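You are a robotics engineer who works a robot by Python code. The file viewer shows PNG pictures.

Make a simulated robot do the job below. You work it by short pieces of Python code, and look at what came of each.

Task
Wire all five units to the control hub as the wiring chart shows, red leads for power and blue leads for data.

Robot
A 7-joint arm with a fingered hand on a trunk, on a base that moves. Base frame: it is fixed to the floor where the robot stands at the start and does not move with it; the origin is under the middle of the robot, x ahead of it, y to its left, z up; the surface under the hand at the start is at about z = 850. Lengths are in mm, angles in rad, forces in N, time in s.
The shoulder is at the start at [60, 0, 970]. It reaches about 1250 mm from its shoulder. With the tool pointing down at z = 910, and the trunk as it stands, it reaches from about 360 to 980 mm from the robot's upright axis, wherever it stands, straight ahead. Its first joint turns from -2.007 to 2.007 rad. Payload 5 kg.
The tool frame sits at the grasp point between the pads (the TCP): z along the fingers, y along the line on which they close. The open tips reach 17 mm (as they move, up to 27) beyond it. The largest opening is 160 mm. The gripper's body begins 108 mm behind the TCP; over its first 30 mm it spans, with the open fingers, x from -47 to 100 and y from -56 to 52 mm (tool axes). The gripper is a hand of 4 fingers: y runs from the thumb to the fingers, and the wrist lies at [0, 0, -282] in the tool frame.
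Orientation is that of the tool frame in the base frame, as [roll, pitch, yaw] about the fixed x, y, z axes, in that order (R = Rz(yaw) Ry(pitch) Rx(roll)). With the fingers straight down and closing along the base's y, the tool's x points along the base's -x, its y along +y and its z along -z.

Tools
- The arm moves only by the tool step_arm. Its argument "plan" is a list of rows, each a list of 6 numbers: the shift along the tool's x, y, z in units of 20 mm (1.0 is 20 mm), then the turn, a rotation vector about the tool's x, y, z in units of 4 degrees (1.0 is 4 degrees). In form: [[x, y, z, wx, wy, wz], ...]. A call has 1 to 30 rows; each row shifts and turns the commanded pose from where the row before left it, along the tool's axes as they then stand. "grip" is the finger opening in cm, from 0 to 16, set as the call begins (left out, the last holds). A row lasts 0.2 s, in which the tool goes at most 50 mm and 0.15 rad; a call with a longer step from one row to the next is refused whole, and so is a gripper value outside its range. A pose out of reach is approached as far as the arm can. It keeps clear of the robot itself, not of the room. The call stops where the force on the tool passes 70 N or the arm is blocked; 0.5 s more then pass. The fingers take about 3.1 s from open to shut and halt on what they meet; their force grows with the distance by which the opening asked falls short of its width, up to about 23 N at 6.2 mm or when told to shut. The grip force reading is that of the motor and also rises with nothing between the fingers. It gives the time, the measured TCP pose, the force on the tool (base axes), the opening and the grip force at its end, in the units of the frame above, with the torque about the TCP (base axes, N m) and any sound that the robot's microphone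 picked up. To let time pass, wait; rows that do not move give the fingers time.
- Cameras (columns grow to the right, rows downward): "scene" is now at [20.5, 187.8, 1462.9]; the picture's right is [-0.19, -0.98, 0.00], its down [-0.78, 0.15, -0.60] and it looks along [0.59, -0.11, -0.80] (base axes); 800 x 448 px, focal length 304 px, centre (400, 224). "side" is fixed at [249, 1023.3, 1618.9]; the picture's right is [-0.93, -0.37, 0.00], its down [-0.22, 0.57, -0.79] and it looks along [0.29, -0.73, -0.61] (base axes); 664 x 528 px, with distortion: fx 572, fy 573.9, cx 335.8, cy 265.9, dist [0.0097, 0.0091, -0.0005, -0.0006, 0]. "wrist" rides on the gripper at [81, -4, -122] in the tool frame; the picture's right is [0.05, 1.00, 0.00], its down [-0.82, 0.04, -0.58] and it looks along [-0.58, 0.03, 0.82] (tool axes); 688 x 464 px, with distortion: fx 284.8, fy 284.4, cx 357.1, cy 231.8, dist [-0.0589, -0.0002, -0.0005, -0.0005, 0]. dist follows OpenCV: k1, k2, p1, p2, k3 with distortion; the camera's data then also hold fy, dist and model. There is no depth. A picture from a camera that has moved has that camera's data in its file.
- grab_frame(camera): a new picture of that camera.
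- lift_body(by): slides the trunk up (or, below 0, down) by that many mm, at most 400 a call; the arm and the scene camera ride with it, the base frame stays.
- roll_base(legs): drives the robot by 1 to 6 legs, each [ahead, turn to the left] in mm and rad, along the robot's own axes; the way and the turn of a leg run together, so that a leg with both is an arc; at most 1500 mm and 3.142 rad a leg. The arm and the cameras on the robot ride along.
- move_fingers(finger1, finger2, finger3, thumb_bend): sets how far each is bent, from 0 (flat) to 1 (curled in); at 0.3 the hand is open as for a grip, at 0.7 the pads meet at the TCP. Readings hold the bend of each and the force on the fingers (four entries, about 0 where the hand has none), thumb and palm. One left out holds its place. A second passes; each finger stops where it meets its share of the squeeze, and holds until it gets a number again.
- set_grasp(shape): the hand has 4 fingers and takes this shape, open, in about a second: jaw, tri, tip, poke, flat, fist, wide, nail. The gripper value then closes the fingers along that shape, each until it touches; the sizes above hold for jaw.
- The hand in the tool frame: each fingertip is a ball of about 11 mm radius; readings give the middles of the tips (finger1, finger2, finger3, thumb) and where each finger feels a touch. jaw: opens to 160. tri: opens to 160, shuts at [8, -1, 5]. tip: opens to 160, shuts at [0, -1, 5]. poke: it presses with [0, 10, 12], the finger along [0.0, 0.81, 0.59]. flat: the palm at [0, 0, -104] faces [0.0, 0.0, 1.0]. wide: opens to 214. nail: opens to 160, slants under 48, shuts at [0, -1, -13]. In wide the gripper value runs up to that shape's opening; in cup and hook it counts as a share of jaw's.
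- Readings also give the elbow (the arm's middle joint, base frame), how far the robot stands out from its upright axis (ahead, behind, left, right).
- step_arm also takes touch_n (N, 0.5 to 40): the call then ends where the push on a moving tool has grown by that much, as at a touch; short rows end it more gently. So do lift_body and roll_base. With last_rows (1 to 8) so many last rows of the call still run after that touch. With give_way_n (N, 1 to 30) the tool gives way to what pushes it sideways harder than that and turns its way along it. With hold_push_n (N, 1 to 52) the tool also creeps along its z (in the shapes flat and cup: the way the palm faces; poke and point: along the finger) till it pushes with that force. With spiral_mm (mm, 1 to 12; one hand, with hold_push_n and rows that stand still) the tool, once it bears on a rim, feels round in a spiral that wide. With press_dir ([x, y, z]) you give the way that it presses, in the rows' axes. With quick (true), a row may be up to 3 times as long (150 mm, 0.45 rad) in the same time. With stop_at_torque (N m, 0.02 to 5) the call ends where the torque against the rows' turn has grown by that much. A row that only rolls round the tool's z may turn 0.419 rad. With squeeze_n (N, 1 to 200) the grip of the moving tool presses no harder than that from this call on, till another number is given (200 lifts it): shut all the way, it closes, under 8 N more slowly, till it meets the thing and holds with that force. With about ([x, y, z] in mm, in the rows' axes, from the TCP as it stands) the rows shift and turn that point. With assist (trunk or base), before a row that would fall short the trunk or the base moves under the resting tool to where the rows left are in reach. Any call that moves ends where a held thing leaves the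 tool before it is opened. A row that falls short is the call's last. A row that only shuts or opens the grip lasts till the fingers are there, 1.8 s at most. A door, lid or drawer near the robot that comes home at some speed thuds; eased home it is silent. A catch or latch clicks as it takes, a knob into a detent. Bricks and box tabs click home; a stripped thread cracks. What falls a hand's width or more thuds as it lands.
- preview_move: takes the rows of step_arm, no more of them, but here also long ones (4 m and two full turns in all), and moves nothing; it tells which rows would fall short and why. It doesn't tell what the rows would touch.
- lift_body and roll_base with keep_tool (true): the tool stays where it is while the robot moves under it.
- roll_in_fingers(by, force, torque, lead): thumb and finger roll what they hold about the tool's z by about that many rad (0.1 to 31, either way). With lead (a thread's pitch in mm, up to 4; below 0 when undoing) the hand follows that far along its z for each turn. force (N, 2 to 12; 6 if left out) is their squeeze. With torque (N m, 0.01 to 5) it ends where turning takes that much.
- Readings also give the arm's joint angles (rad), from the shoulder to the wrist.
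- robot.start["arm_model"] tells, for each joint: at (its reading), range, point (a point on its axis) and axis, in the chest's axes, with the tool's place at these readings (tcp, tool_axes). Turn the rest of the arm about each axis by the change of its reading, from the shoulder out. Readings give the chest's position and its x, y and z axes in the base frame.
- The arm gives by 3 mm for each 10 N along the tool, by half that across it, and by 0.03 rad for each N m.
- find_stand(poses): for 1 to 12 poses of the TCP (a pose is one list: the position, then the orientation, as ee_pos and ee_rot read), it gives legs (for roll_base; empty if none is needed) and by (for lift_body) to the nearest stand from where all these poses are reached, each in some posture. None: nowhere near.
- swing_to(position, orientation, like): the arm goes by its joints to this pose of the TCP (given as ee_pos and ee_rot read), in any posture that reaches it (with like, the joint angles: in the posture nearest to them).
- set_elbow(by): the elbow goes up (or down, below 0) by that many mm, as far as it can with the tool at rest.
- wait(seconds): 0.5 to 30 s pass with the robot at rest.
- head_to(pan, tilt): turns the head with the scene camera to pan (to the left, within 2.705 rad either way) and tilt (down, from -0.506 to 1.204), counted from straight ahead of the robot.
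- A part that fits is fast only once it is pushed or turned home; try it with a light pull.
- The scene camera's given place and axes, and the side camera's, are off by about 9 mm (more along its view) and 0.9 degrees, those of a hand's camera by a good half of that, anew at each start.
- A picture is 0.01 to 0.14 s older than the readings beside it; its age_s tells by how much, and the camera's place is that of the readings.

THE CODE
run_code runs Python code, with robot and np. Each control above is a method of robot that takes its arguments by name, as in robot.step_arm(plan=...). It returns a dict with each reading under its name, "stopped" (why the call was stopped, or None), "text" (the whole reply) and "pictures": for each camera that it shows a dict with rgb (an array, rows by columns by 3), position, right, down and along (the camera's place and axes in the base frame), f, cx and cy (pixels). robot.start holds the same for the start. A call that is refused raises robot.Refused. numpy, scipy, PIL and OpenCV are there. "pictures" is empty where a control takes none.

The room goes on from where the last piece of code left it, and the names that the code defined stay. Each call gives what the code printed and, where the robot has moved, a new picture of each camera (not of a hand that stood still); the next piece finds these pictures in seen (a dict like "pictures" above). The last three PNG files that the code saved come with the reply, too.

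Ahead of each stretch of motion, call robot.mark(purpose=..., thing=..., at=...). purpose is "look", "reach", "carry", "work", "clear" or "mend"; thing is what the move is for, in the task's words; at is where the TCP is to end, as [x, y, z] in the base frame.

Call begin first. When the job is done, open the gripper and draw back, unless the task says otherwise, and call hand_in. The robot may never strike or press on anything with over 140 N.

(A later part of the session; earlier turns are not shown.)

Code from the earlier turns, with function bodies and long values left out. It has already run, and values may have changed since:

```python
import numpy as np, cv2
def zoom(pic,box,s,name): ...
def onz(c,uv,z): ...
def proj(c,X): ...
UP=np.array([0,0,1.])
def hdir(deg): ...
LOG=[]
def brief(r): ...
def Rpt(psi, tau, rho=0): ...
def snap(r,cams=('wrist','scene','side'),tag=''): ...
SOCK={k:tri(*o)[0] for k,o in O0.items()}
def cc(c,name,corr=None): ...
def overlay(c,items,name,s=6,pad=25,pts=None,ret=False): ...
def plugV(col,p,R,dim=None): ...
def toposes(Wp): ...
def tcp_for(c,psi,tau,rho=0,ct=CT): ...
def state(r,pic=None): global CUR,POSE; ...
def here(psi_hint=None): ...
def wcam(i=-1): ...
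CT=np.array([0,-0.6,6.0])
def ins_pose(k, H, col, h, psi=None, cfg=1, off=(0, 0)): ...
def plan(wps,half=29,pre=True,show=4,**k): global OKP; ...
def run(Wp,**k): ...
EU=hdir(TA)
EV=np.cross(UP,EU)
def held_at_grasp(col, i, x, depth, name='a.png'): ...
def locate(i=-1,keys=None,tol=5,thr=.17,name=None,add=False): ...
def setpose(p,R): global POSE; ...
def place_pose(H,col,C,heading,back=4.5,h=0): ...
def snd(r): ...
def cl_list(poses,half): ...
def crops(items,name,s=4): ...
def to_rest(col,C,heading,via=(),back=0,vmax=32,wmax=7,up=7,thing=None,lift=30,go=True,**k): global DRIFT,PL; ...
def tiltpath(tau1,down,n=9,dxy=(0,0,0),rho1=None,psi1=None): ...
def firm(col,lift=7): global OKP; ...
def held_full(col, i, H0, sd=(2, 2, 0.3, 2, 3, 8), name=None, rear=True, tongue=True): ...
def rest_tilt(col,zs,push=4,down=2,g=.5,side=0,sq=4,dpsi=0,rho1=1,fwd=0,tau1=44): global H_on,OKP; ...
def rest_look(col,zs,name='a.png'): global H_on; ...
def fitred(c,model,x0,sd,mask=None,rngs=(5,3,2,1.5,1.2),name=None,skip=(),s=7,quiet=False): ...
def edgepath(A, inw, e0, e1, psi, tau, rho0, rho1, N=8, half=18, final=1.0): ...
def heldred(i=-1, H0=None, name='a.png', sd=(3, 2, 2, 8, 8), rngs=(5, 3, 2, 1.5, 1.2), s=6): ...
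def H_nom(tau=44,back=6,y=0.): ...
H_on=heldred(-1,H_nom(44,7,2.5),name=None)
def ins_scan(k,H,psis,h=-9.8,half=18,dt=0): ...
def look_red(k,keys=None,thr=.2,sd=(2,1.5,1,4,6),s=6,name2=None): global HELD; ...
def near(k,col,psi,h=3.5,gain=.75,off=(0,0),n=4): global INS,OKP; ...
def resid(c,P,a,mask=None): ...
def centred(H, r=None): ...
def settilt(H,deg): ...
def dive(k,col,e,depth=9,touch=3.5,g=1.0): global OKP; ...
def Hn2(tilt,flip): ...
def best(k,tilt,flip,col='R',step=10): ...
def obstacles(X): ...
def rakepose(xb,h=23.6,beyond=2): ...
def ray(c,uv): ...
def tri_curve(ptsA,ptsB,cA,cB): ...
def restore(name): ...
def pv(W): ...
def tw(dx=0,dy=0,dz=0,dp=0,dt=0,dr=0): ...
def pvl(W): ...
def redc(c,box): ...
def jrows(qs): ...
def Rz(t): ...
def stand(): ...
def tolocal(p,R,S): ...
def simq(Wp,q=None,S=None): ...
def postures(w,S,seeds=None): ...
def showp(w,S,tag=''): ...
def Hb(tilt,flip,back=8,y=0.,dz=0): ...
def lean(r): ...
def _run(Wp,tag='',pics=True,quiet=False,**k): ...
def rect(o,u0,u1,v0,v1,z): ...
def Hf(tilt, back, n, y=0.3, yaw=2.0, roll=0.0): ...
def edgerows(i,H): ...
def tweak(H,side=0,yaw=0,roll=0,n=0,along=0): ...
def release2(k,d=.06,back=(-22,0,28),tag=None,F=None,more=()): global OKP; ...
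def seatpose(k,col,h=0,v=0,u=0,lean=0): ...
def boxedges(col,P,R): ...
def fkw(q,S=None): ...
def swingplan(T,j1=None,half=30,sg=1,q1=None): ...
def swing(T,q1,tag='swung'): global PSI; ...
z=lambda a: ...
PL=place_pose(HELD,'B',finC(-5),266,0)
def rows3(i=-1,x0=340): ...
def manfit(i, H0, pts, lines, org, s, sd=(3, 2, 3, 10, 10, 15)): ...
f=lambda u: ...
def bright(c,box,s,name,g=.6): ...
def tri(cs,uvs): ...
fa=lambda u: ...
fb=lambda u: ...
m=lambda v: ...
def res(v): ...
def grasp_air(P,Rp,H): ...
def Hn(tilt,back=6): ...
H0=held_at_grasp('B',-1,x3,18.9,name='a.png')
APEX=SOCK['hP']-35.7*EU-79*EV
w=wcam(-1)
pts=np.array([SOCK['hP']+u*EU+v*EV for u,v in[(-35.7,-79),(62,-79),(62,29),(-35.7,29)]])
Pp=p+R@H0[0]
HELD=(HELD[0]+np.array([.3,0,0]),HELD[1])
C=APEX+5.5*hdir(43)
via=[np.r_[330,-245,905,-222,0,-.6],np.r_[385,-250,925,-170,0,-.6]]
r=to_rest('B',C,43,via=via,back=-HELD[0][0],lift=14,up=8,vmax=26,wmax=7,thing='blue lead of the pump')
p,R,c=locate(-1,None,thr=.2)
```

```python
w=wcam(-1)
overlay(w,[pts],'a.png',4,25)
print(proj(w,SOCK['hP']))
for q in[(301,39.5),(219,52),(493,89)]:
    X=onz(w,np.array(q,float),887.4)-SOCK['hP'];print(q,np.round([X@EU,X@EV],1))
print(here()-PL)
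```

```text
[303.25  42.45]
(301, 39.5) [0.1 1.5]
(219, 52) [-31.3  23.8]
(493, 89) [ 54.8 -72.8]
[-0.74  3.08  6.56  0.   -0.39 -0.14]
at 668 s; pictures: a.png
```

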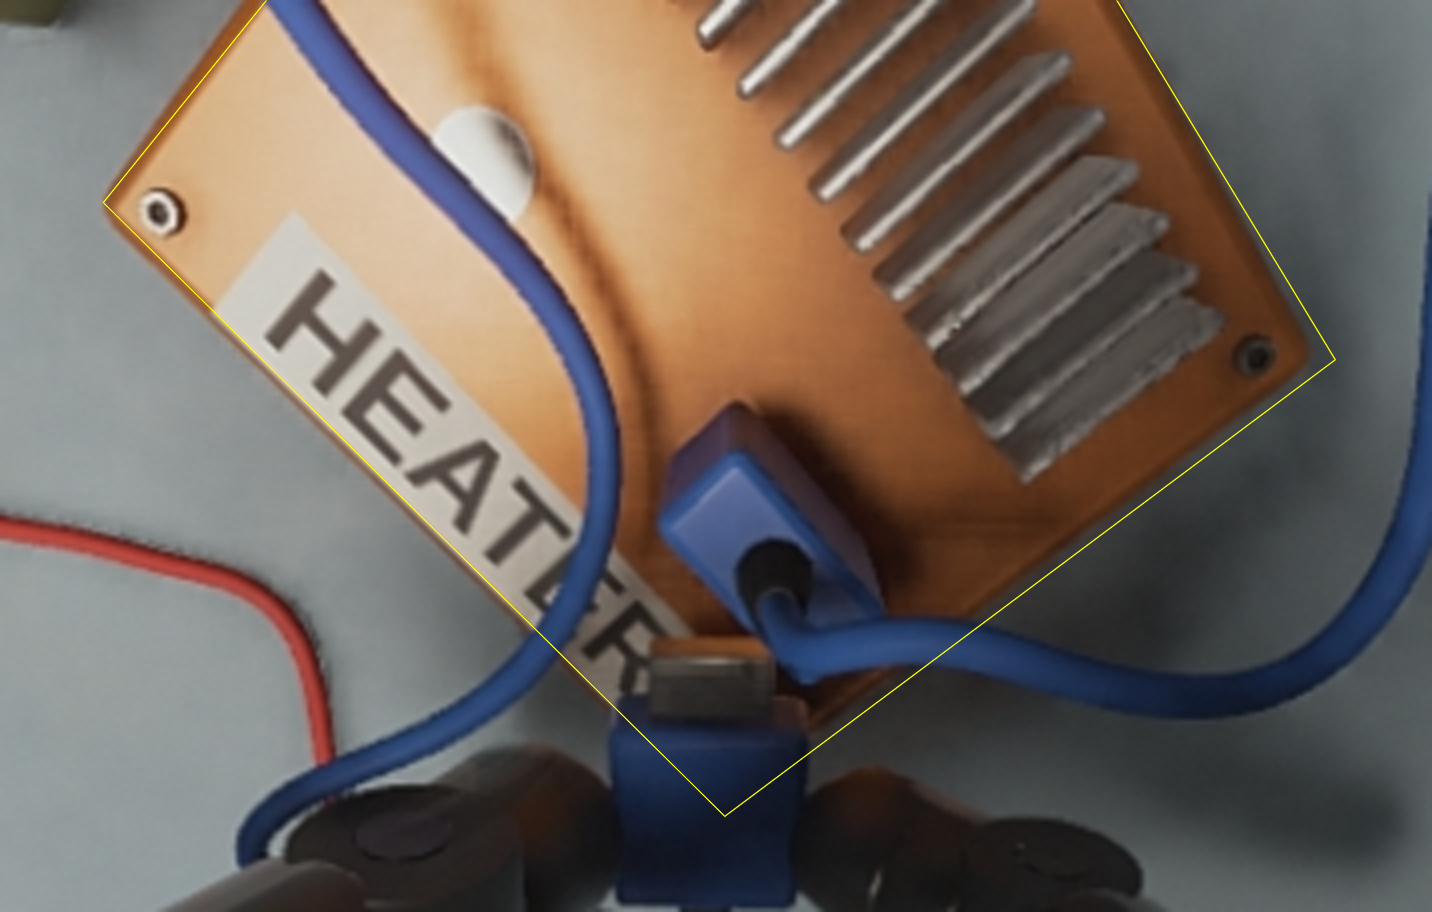

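```python
PL=PL+np.r_[-1.0*EU+1.4*EV+1.2*hdir(43),0,0,0]
hp=rest_tilt('B',886.9,push=3.6,down=2.6,g=.8,fwd=-2.2,tau1=46,rho1=1)
```

```text
contact True dz -0.0 dxy [-0.31  0.51]
t 672.6 stop None pos [ 436.1 -204.4  896.8] psi/tau/roll [-137.7   45.8    1.1] F [-0.8 -1.7  1.6] open 20.3 gf 3.4
  bend [0.19, 0.66, 0.19, 0.65] ff [0.0, 3.6, 0.0, 0.0, 3.2, 0.0] tips [0.1, 19.2, 5.8] [0.3, -21.0, 3.1] q [ 1.62  0.14 -0.16  2.22  1.24  0.74 -0.44]
  miss [-1.71 -2.15  0.58  0.44 -0.16 -0.01] []
[None, [-0.3, 14.2, 7.1], None, [0.3, -11.7, 3.3]]
locate [ 1.82 -1.23 -0.3   1.24  1.25  0.82] {'hP': (np.float64(0.13), [0.1, -0.1])}
full [-0.33 -0.77 -0.08 -0.78  2.28 -7.83 -0.05] held [1.05 0.08 7.71] axis [ 0.79 -0.04  0.62] w [-0.03 -1.   -0.03] 58 47 err 0.15
pinch height 7.0 plug ypr [44.66 -7.82 -0.95] tips [array([ -2.7, -19. ,   1.1]), array([-2.6, 21.2,  3. ])] lowest -1.7
at 673 s; pictures: scene, wrist, side, a.png
```

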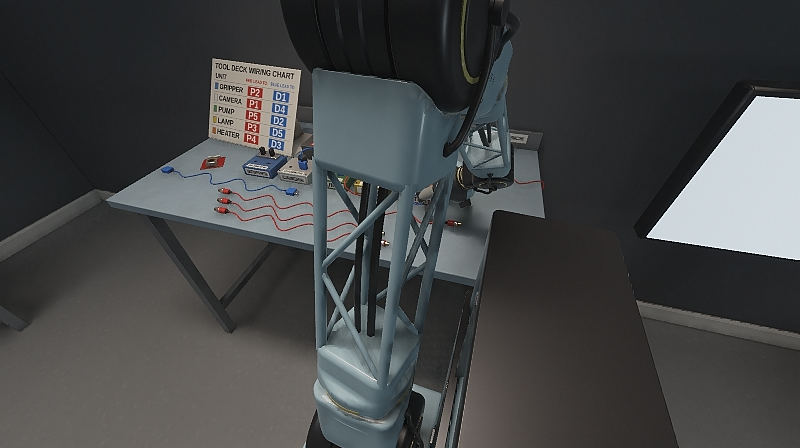

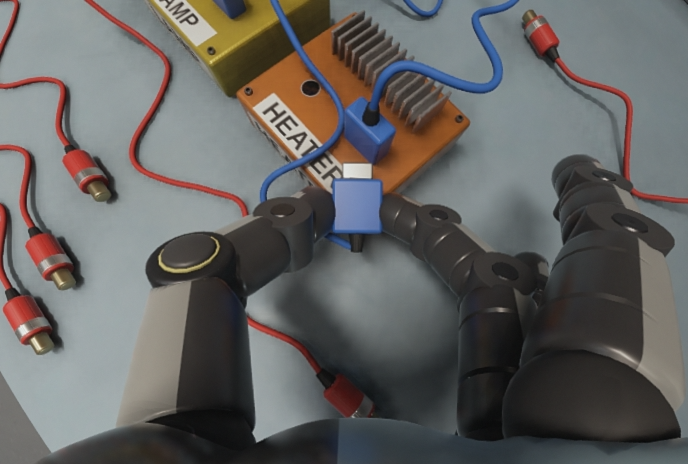

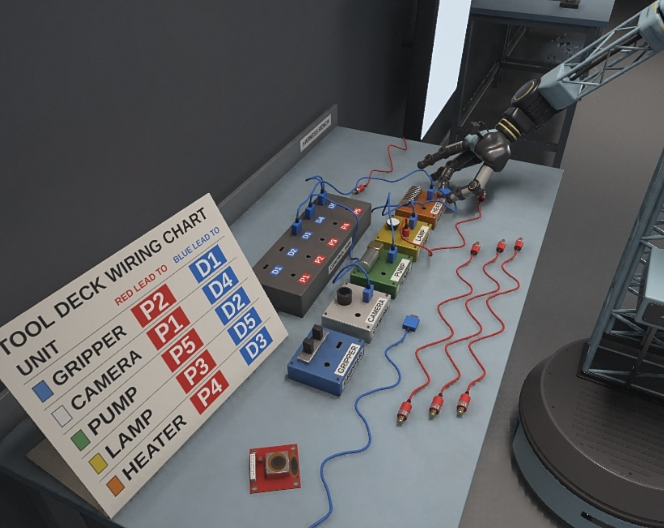

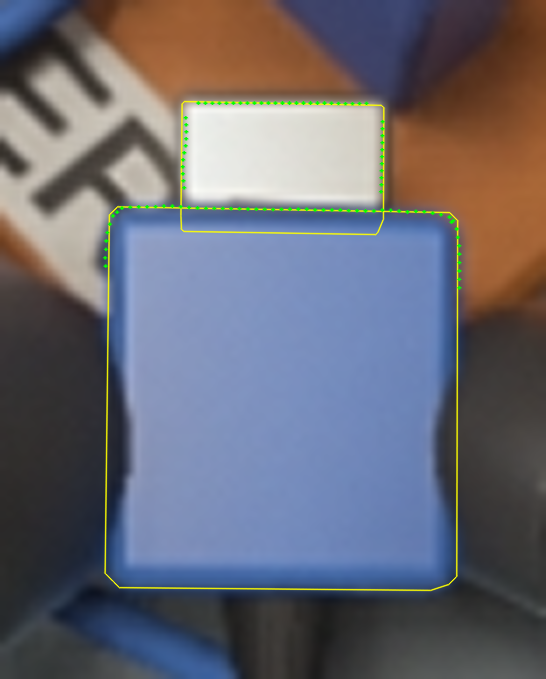

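```python
ig=[i for i,l in enumerate(LOG) if l['tag']=='pinched'];print(ig[-2:],len(LOG))
crops([(LOG[-1]['wrist'],(305,150,410,265)),(LOG[ig[-2]]['wrist'],(305,150,410,265))],'a.png',s=9)
for i in(ig[-2],-1): r_=LOG[i]['r'];print(r_['bend'],r_['opening'],r_['fingertips'],r_['touch'],r_['finger forces'])
zoom(robot.grab_frame(camera='side')['pictures']['side'],(410,160,500,230),12,'b.png')
```

```text
[214, 226] 229
[0.2, 0.65, 0.16, 0.64] 22.2 [[30.0, 103.3, 0.8], [0.0, 20.1, 5.5], [-29.8, 106.8, -0.5], [0.5, -24.3, 4.6]] [None, [0.0, 12.1, 5.9], None, [-0.1, -13.6, 4.4]] [0.0, 7.4, 0.0, 0.0, 7.4, 0.1]
[0.19, 0.66, 0.19, 0.65] 20.3 [[29.8, 105.1, -1.5], [0.1, 19.2, 5.8], [-30.3, 104.4, -1.4], [0.3, -21.0, 3.1]] [None, [-0.3, 14.2, 7.1], None, [0.3, -11.7, 3.3]] [0.0, 3.6, 0.0, 0.0, 3.2, 0.0]
at 673 s; pictures: a.png, b.png
```

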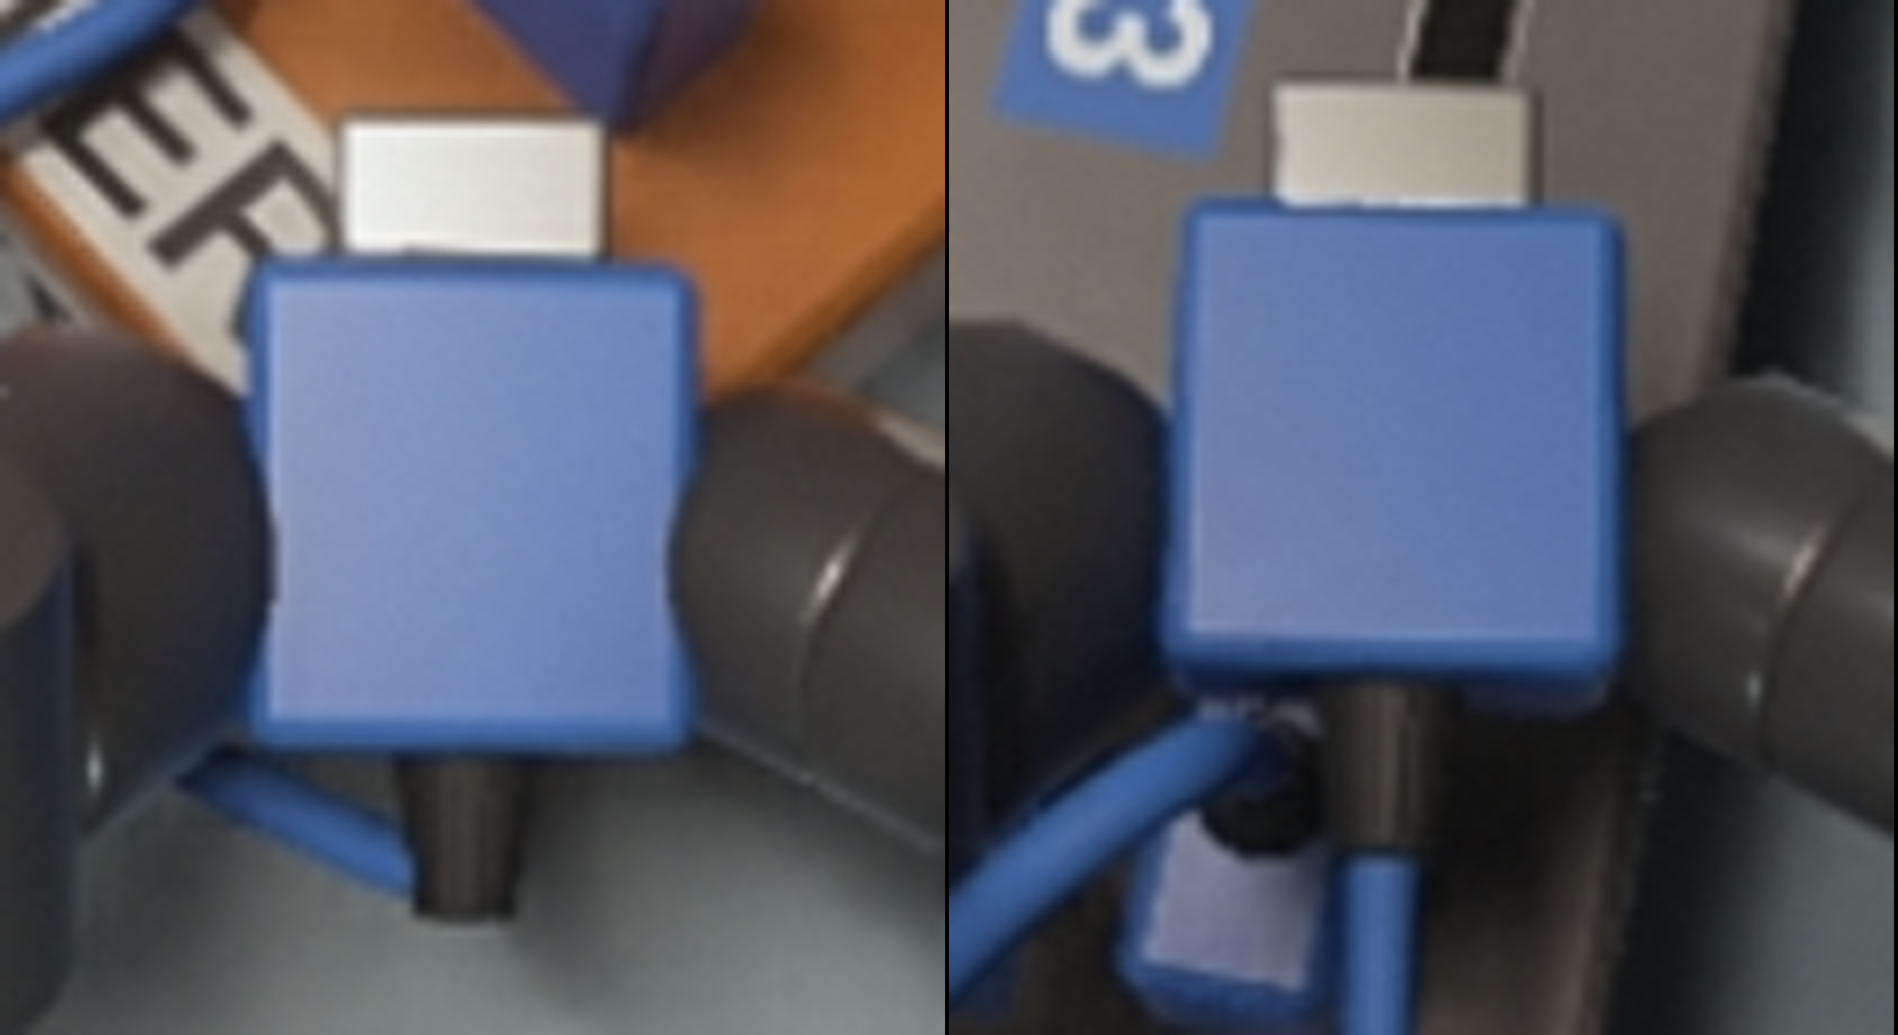

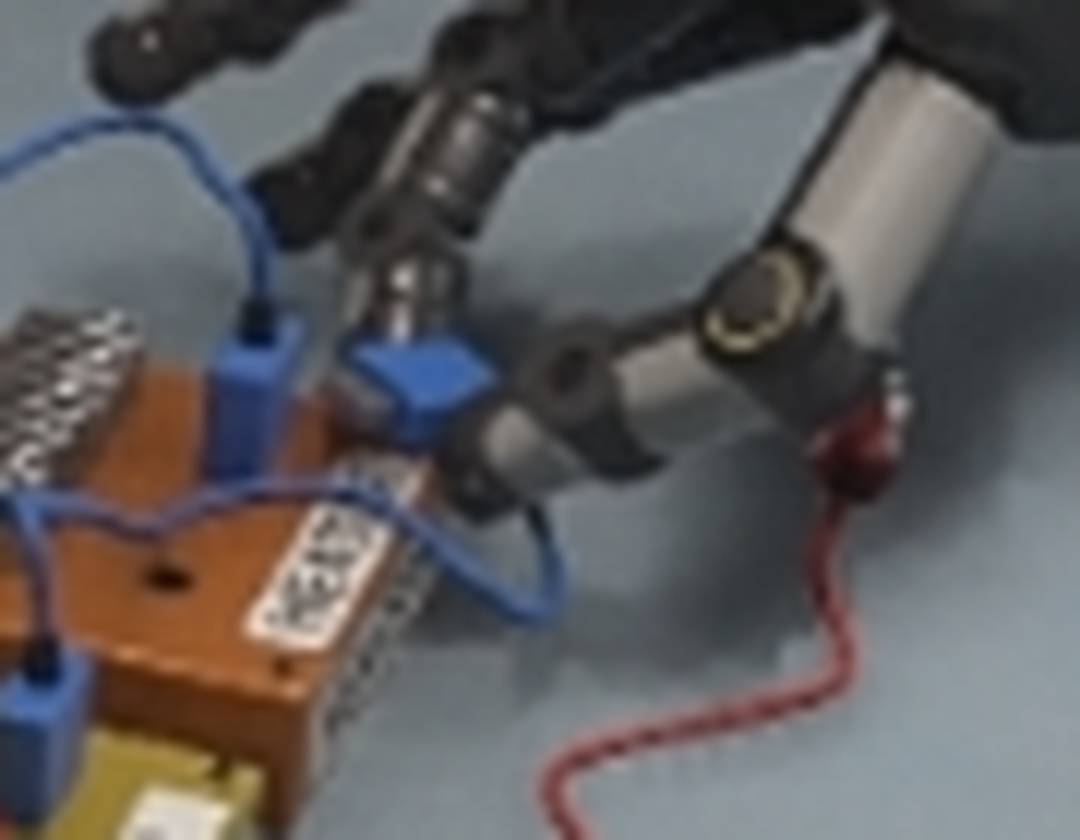

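```python
w=wcam(-1);cs=cc(robot.grab_frame(camera='side')['pictures']['side'],'side')
# heater features, as measured in the earlier straight-down view
F0={'hP':(0,0),'FL':(-31.4,22.3),'RR':(54.7,-74.3)}
zoom(w,(230,60,480,230),6,'a.png')
p,R=POSE;Pp,Rp=p+R@H_on[0],R@H_on[1]
Vh=seatpose('hD','B') if False else None
a_=-UP;RhD=np.array([a_,-EV,np.cross(a_,-EV)]).T
items=[plugV('B',Pp,Rp)[0],plugV('B',SOCK['hD']+UP*13.9,RhD)[0],pts]
overlay(cs,items,'b.png',16,8)
print(p,p+R@CT,Pp)
```

```text
[ 437.1  -206.91  898.04] [ 439.94 -203.62  893.85] [ 441.84 -202.81  893.43]
at 673 s; pictures: a.png, b.png
```

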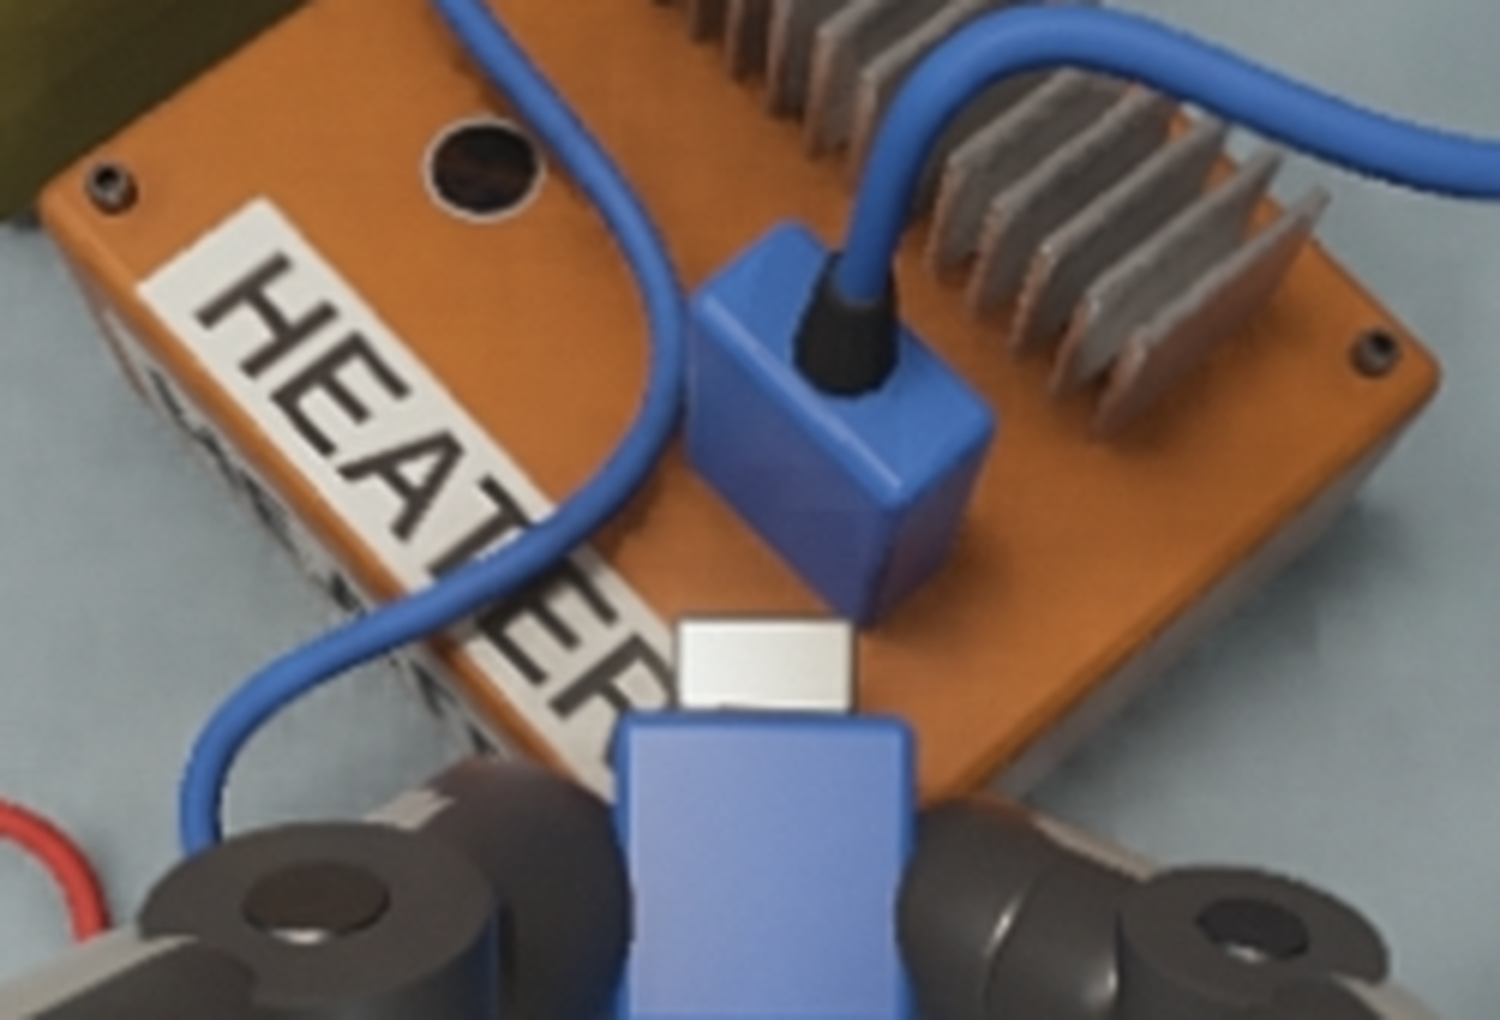

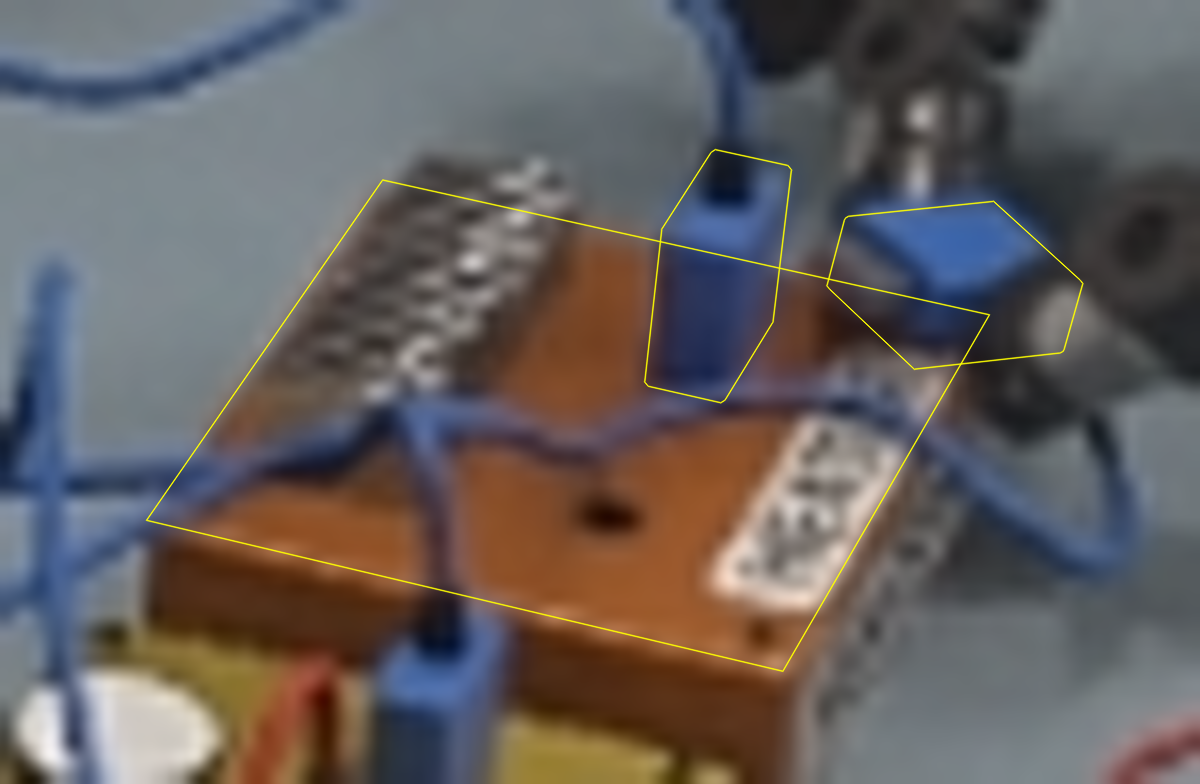

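```python
def heaterpose(i,px):
    raw=LOG[i]['wrist'];out=[]
    c=cc(raw,'wrist')
    P=[onz(c,np.array(q,float),887.4) for q in px]
    return P,c
P1_,c1=heaterpose(-2,[(301,39.5),(219.2,52.3),(493,89)])
f=lambda x,y:(230+(x+.5)/6-.5,60+(y+.5)/6-.5)
P2_,c2=heaterpose(-1,[f(484,167),f(110,189),f(1377,354)])
for P in(P1_,P2_): print(np.round([[(q-SOCK['hP'])@EU,(q-SOCK['hP'])@EV] for q in P],1).tolist(),np.linalg.norm(P[1]-P[2]))
print(c1['position'],c2['position'])
for j in range(len(LOG)):
    if LOG[j]['tag'] in('tilted',): r_=LOG[j]['r'];print(j,r_['opening'],r_['bend'],r_['finger forces'],r_['force'],r_['touch'][1],r_['touch'][3])
```

```text
[[0.1, 1.5], [-31.4, 23.7], [54.8, -72.8]] 129.32258445190737
[[-2.7, -0.1], [-32.7, 22.3], [53.6, -74.1]] 129.30967346460548
[ 498.08 -144.89 1036.09] [ 404.91 -224.8  1040.62]
80 20.7 [0.19, 0.65, 0.19, 0.64] [0.0, 4.3, 0.0, 0.0, 5.6, 0.0] [-1.2, 0.3, 6.0] [-0.2, 12.2, 7.9] [-3.9, -13.4, 4.6]
92 121.4 [0.14, 0.66, 0.13, 0.64] [0.1, 2.4, 0.0, 0.1, 2.5, 0.0] [-0.6, 0.2, 0.0] [-0.4, 10.1, 6.0] [1.7, -15.9, 4.3]
93 123.2 [0.14, 0.66, 0.09, 0.64] [0.3, 2.6, 0.1, 0.0, 2.4, 0.0] [0.2, -0.1, 2.8] [0.1, 10.0, 6.8] [1.0, -15.7, 4.5]
107 19.3 [0.18, 0.67, 0.18, 0.65] [0.1, 2.3, 0.0, 0.1, 2.3, 0.0] [0.2, 0.8, 0.4] [-0.3, 10.4, 5.5] [-0.2, -15.5, 4.2]
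121 20.6 [0.19, 0.66, 0.19, 0.64] [0.0, 1.8, 0.1, 0.1, 1.7, 0.0] [-0.6, 0.6, 0.6] [-0.2, 11.3, 4.9] [1.0, -13.8, 4.2]
161 22.1 [0.18, 0.65, 0.19, 0.64] [0.0, 3.0, 0.1, 0.0, 3.0, 0.1] [0.8, 0.0, 1.3] [0.0, 11.7, 5.2] [0.5, -13.7, 4.3]
163 22.1 [0.18, 0.65, 0.19, 0.64] [0.1, 3.0, 0.0, 0.0, 3.1, 0.0] [-0.6, -0.5, 0.4] [0.2, 11.6, 4.8] [-0.4, -14.4, 4.3]
173 20.3 [0.19, 0.66, 0.18, 0.64] [0.0, 5.0, 0.0, 0.1, 2.0, 0.0] [2.0, 0.5, 1.5] [0.7, 14.4, 8.8] [0.1, -12.0, 3.7]
174 20.6 [0.19, 0.66, 0.18, 0.64] [0.1, 6.4, 0.0, 0.0, 2.1, 0.1] [3.0, 0.6, 3.3] [1.8, 12.8, 7.5] [-0.2, -12.6, 4.0]
189 19.7 [0.19, 0.65, 0.18, 0.66] [0.0, 5.1, 0.1, 0.0, 3.4, 0.0] [1.5, 1.0, 7.4] [-0.4, 15.2, 4.9] [-0.3, -10.7, 5.5]
228 20.3 [0.19, 0.66, 0.19, 0.65] [0.0, 3.6, 0.0, 0.0, 3.2, 0.0] [-0.8, -1.7, 1.6] [-0.3, 14.2, 7.1] [0.3, -11.7, 3.3]
at 673 s; pictures: none, as the robot has not moved
```

```python
def firstafter(j,tag):
    return next(k for k in range(j,len(LOG)) if LOG[k]['tag']==tag)
it=[]
for j in(80,107,121): it+= [(LOG[j]['wrist'],(318,150,398,260)),(LOG[firstafter(j,'firm')]['wrist'],(318,150,398,260))]
crops(it,'a.png',s=4)
for j in(80,107,121): k=firstafter(j,'firm');print(j,k,LOG[k]['r']['fingertips'][1],LOG[k]['r']['fingertips'][3],LOG[k]['r']['bend'])
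```

```text
80 81 [-0.2, 17.1, 5.0] [-0.3, -20.1, 2.9] [0.04, 0.67, 0.04, 0.65]
107 108 [-0.7, 15.8, 5.3] [-0.3, -20.9, 3.2] [0.04, 0.68, 0.03, 0.65]
121 122 [0.0, 16.9, 4.9] [-0.2, -20.2, 2.3] [0.03, 0.67, 0.03, 0.65]
at 673 s; pictures: a.png
```

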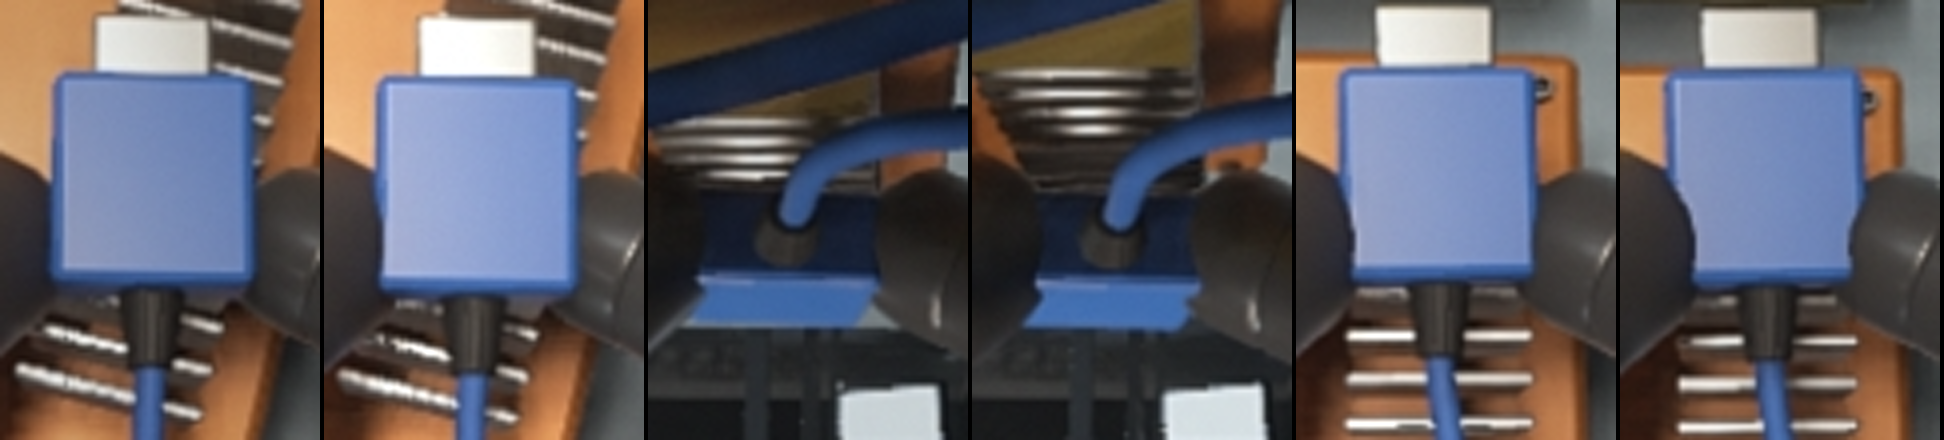

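```python
OKP=True
r=run(tiltpath(49,2.6,n=5,dxy=1.0*hdir(44)),pics=False);print(r.get('touch'))
snap(r,cams=('wrist',),tag='tilted');hp=rest_look('B',886.9)
```

```text
t 673.9 stop None pos [ 437.1 -206.4  894.6] psi/tau/roll [-137.9   48.9    1. ] F [-2.6 -0.7  3.5] open 20.3 gf 4.1
  bend [0.19, 0.66, 0.19, 0.65] ff [0.0, 4.9, 0.0, 0.1, 3.9, 0.0] tips [0.3, 19.0, 4.6] [0.3, -21.0, 3.1] q [ 1.64  0.16 -0.16  2.24  1.33  0.76 -0.54]
  miss [-0.89  0.57 -0.19 -0.17 -0.08 -0.11] []
[None, [1.5, 15.3, 9.5], None, [-0.2, -13.1, 3.9]]
locate [ 1.92 -0.39  0.02  0.39  1.35  0.71] {'hP': (np.float64(0.14), [0.1, -0.0])}
full [-0.98 -0.35 -0.17  1.48  2.41 -1.74  0.14] held [ 2.63 -0.23  5.25] axis [ 0.68 -0.04  0.73] w [ 0.   -1.   -0.06] 60 39 err 0.17
pinch height 3.7 plug ypr [44.53 -1.77  1.45] tips [array([ -2.9, -19.2,  -0.4]), array([-2.3, 20.9, -1.2])] lowest -0.8
at 674 s; pictures: scene, wrist, side, a.png
```

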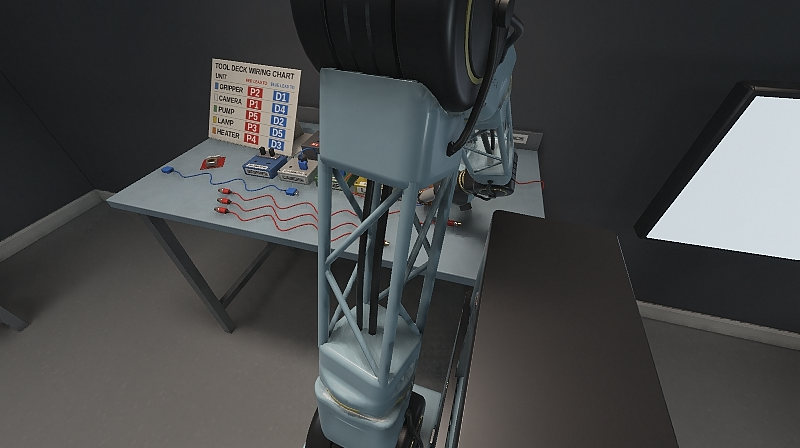

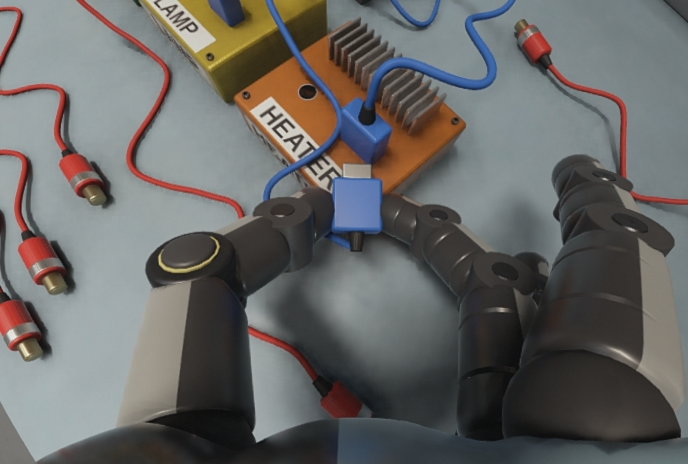

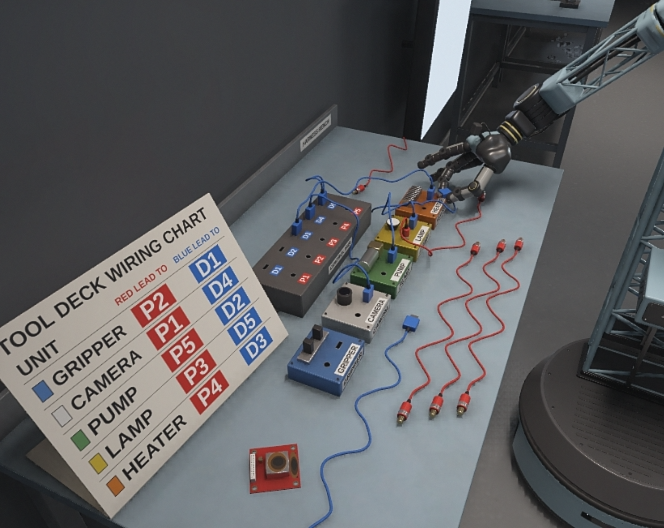

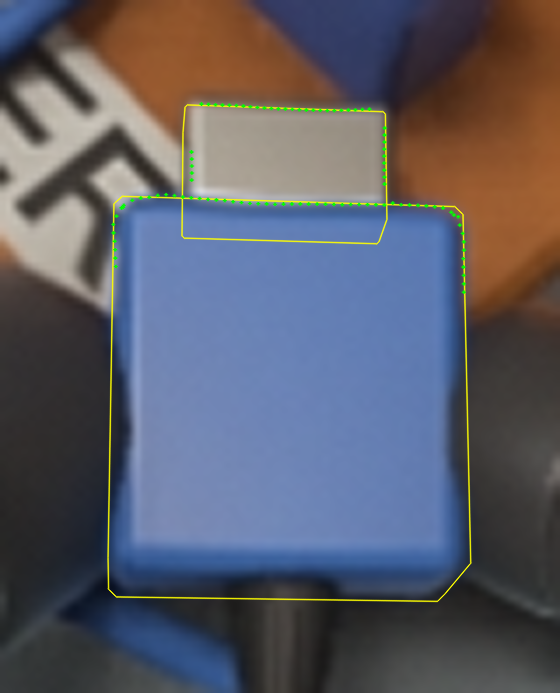

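```python
HELD=H_on
robot.mark(purpose='carry',thing='blue lead of the pump',at=(here()[:3]+[0,0,8]).round().tolist())
r=firm('B',8)
HELD=held_full('B',-1,HELD,sd=(1.5,1.5,2.5,3,4,8),name='a.png')
print([np.round(HELD[1].T@(np.array(CUR['fingertips'][k])-HELD[0]),1) for k in(1,3)])
```

```text
t 676.3 stop None pos [ 438.1 -204.8  900.9] psi/tau/roll [-137.8   48.8    1. ] F [ 0.13 -0.14 -0.2 ] open 128.2 gf 19.5
  bend [0.06, 0.67, 0.06, 0.66] ff [0.0, 19.9, 0.1, 0.0, 19.8, 0.0] tips [0.4, 18.6, 4.6] [-0.3, -19.6, 3.4] q [ 1.64  0.15 -0.16  2.23  1.32  0.76 -0.51]
[None, [0.3, 13.9, 5.3], None, [0.1, -12.2, 3.5]]
full [ 1.52 -1.19 -3.78 -0.39  0.54 -4.67  0.03] held [0.81 0.71 8.78] axis [ 0.74 -0.05  0.67] w [-0.01 -1.   -0.06] 70 41 err 0.12
[array([ -4. , -17.6,   3.5]), array([-3.5, 20.6,  2.4])]
at 676 s; pictures: scene, wrist, side, a.png
```

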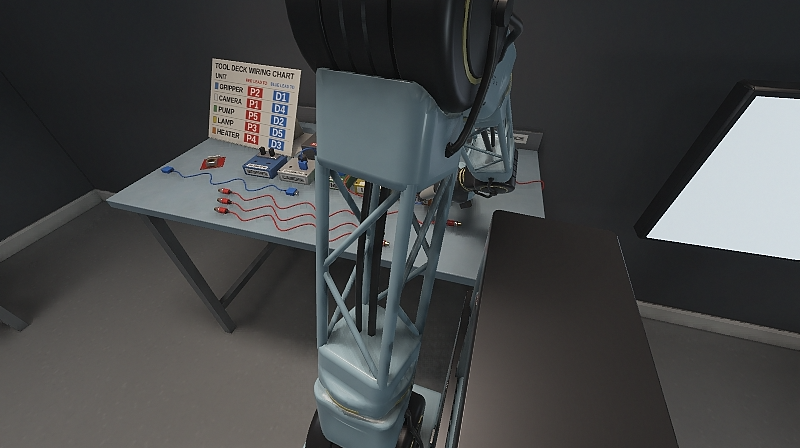

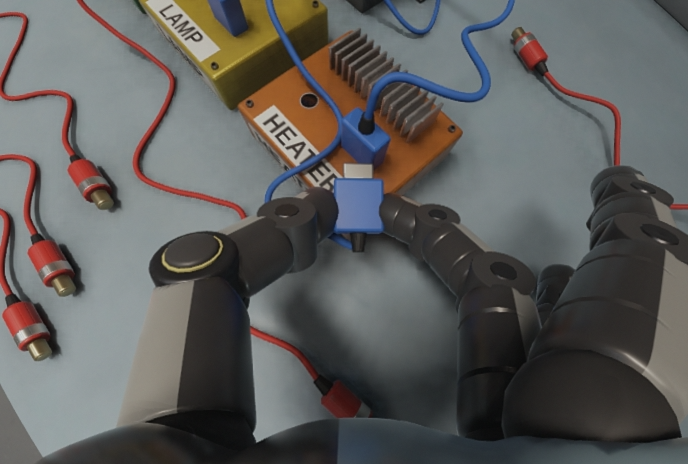

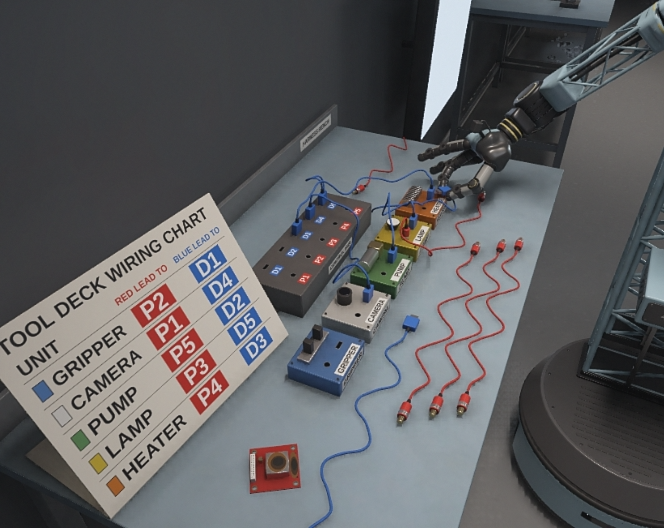

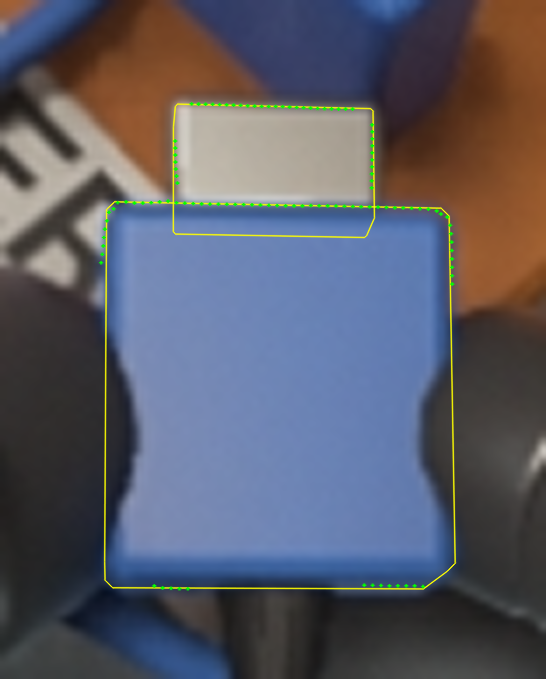

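```python
h=here()
Wp=plan([h+z(75),np.r_[470,-198,1070,-128,18,0],np.r_[560,-190,1135,-70,-18,0],np.r_[640,-185,1160,-8,-42,0]],22,vmax=34,wmax=8,blend=35)
robot.mark(purpose='carry',thing='blue lead of the pump to socket D2',at=[703,169,950])
r=run(Wp,tag='high');print(r.get('touch'))
HELD=held_full('B',-1,HELD,sd=(1.5,1.5,1.5,3,4,8),name='a.png')
```

```text
clear: unit h/f2 3.1@0, unit h/thumb 4.2@0, unit h/nail 8.1@0, plug hD/f2 16.3@0
26 rows; every row is in reach
t 682.0 stop None pos [ 638.9 -186.7 1161.8] psi/tau/roll [ -8. -42.   0.] F [ 0.3  0.4 -0.4] open 130.3 gf 19.7
  bend [0.03, 0.67, 0.03, 0.66] ff [0.1, 19.8, 0.0, 0.0, 19.8, 0.0] tips [0.4, 18.6, 4.6] [-0.3, -19.6, 3.4] q [ 1.52  0.23  0.14  1.45 -0.26  0.75 -1.23]
  miss [ 0.72 -1.93  0.18  0.05 -0.08 -0.02] []
[None, [0.1, 13.8, 5.3], None, [0.5, -12.1, 2.6]]
full [-1.17  0.51  3.66 -0.24  0.31 -5.84  0.11] held [2.7  0.41 5.17] axis [ 0.8  -0.05  0.6 ] w [-0.01 -1.   -0.06] 76 34 err 0.26
at 682 s; pictures: scene, wrist, side, a.png
```

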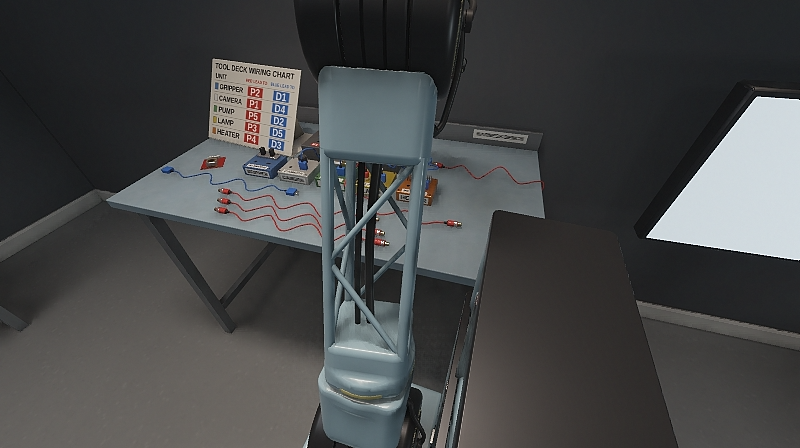

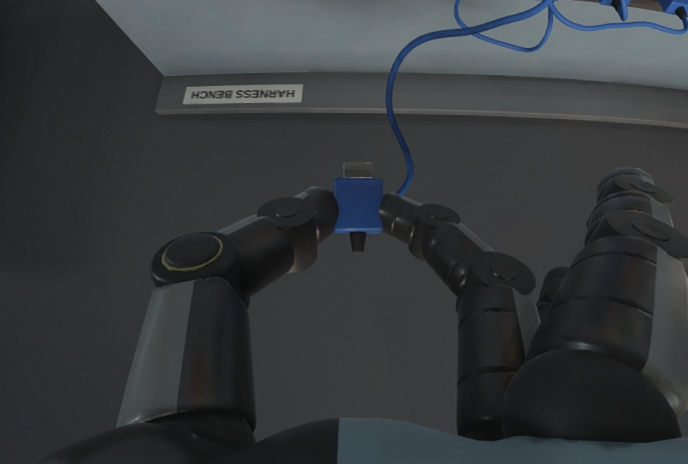

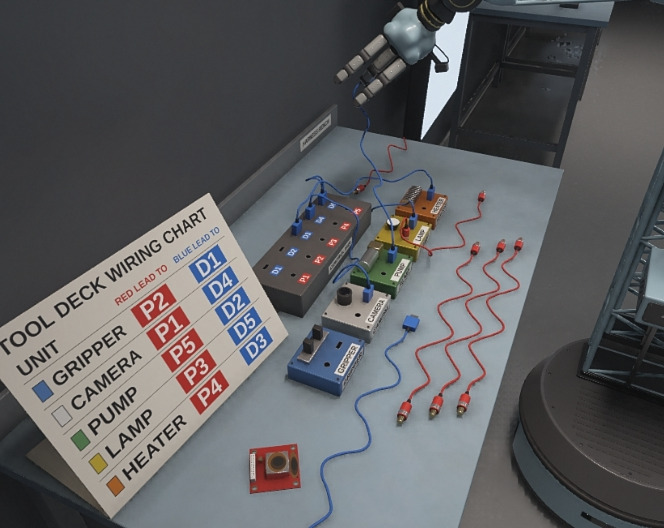

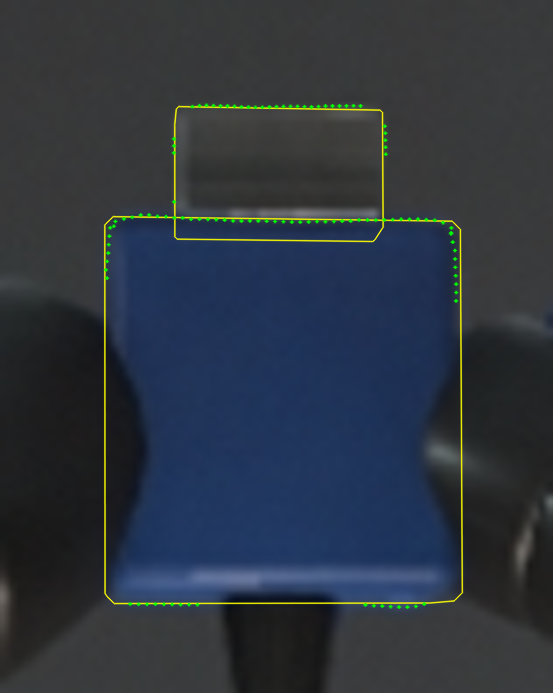

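```python
HELD=settilt((np.array([1.2,.6,8.2]),HELD[1]),38.5)
r=state(robot.roll_base(legs=[[335,0]]));brief(r);lean(r);print(r['robot x, y, heading'],here())
snap(r,tag='rolled')
HELD=held_full('B',-1,HELD,sd=(1.5,1.5,.5,3,4,8),name='a.png')
I=ins_pose('D2',HELD,'B',-9.8);print(np.round(I,1),[(float(a),b,c_) for a,b,c_ in cl_list(toposes([I]),22)[:5]])
zoom(LOG[-1]['side'],(230,40,470,320),5,'b.png')
```

```text
t 684.5 stop None pos [ 673.2  142.7 1161.7] psi/tau/roll [ -8.1 -42.    0.1] F [-0.7  0.1 -0.8] open 130.3 gf 20.3
  bend [0.03, 0.67, 0.03, 0.66] ff [0.0, 19.8, 0.1, 0.0, 19.8, 0.1] tips [0.4, 18.6, 4.6] [-0.3, -19.6, 3.4] q [ 1.52  0.23  0.14  1.45 -0.26  0.75 -1.23]
[-139.6, 72.4, 1.464] [ 673.64  142.26 1161.4    -8.09  -42.17    0.05]
full [-0.09 -0.11  0.22 -1.62  0.24 -7.27 -0.25] held [1.49 0.75 7.84] axis [ 0.85 -0.05  0.52] w [-0.03 -1.   -0.04] 74 49 err 0.19
[700.7 166.5 929.7  -2.3 -58.8   2.9] [(-2.0, 'hub', 'f1'), (1.5, 'feat p', 'cam'), (7.8, 'plug D3', 'thumb'), (14.5, 'unit p', 'cam'), (17.1, 'unit c', 'cam')]
at 684 s; pictures: scene, wrist, side, a.png, b.png
```

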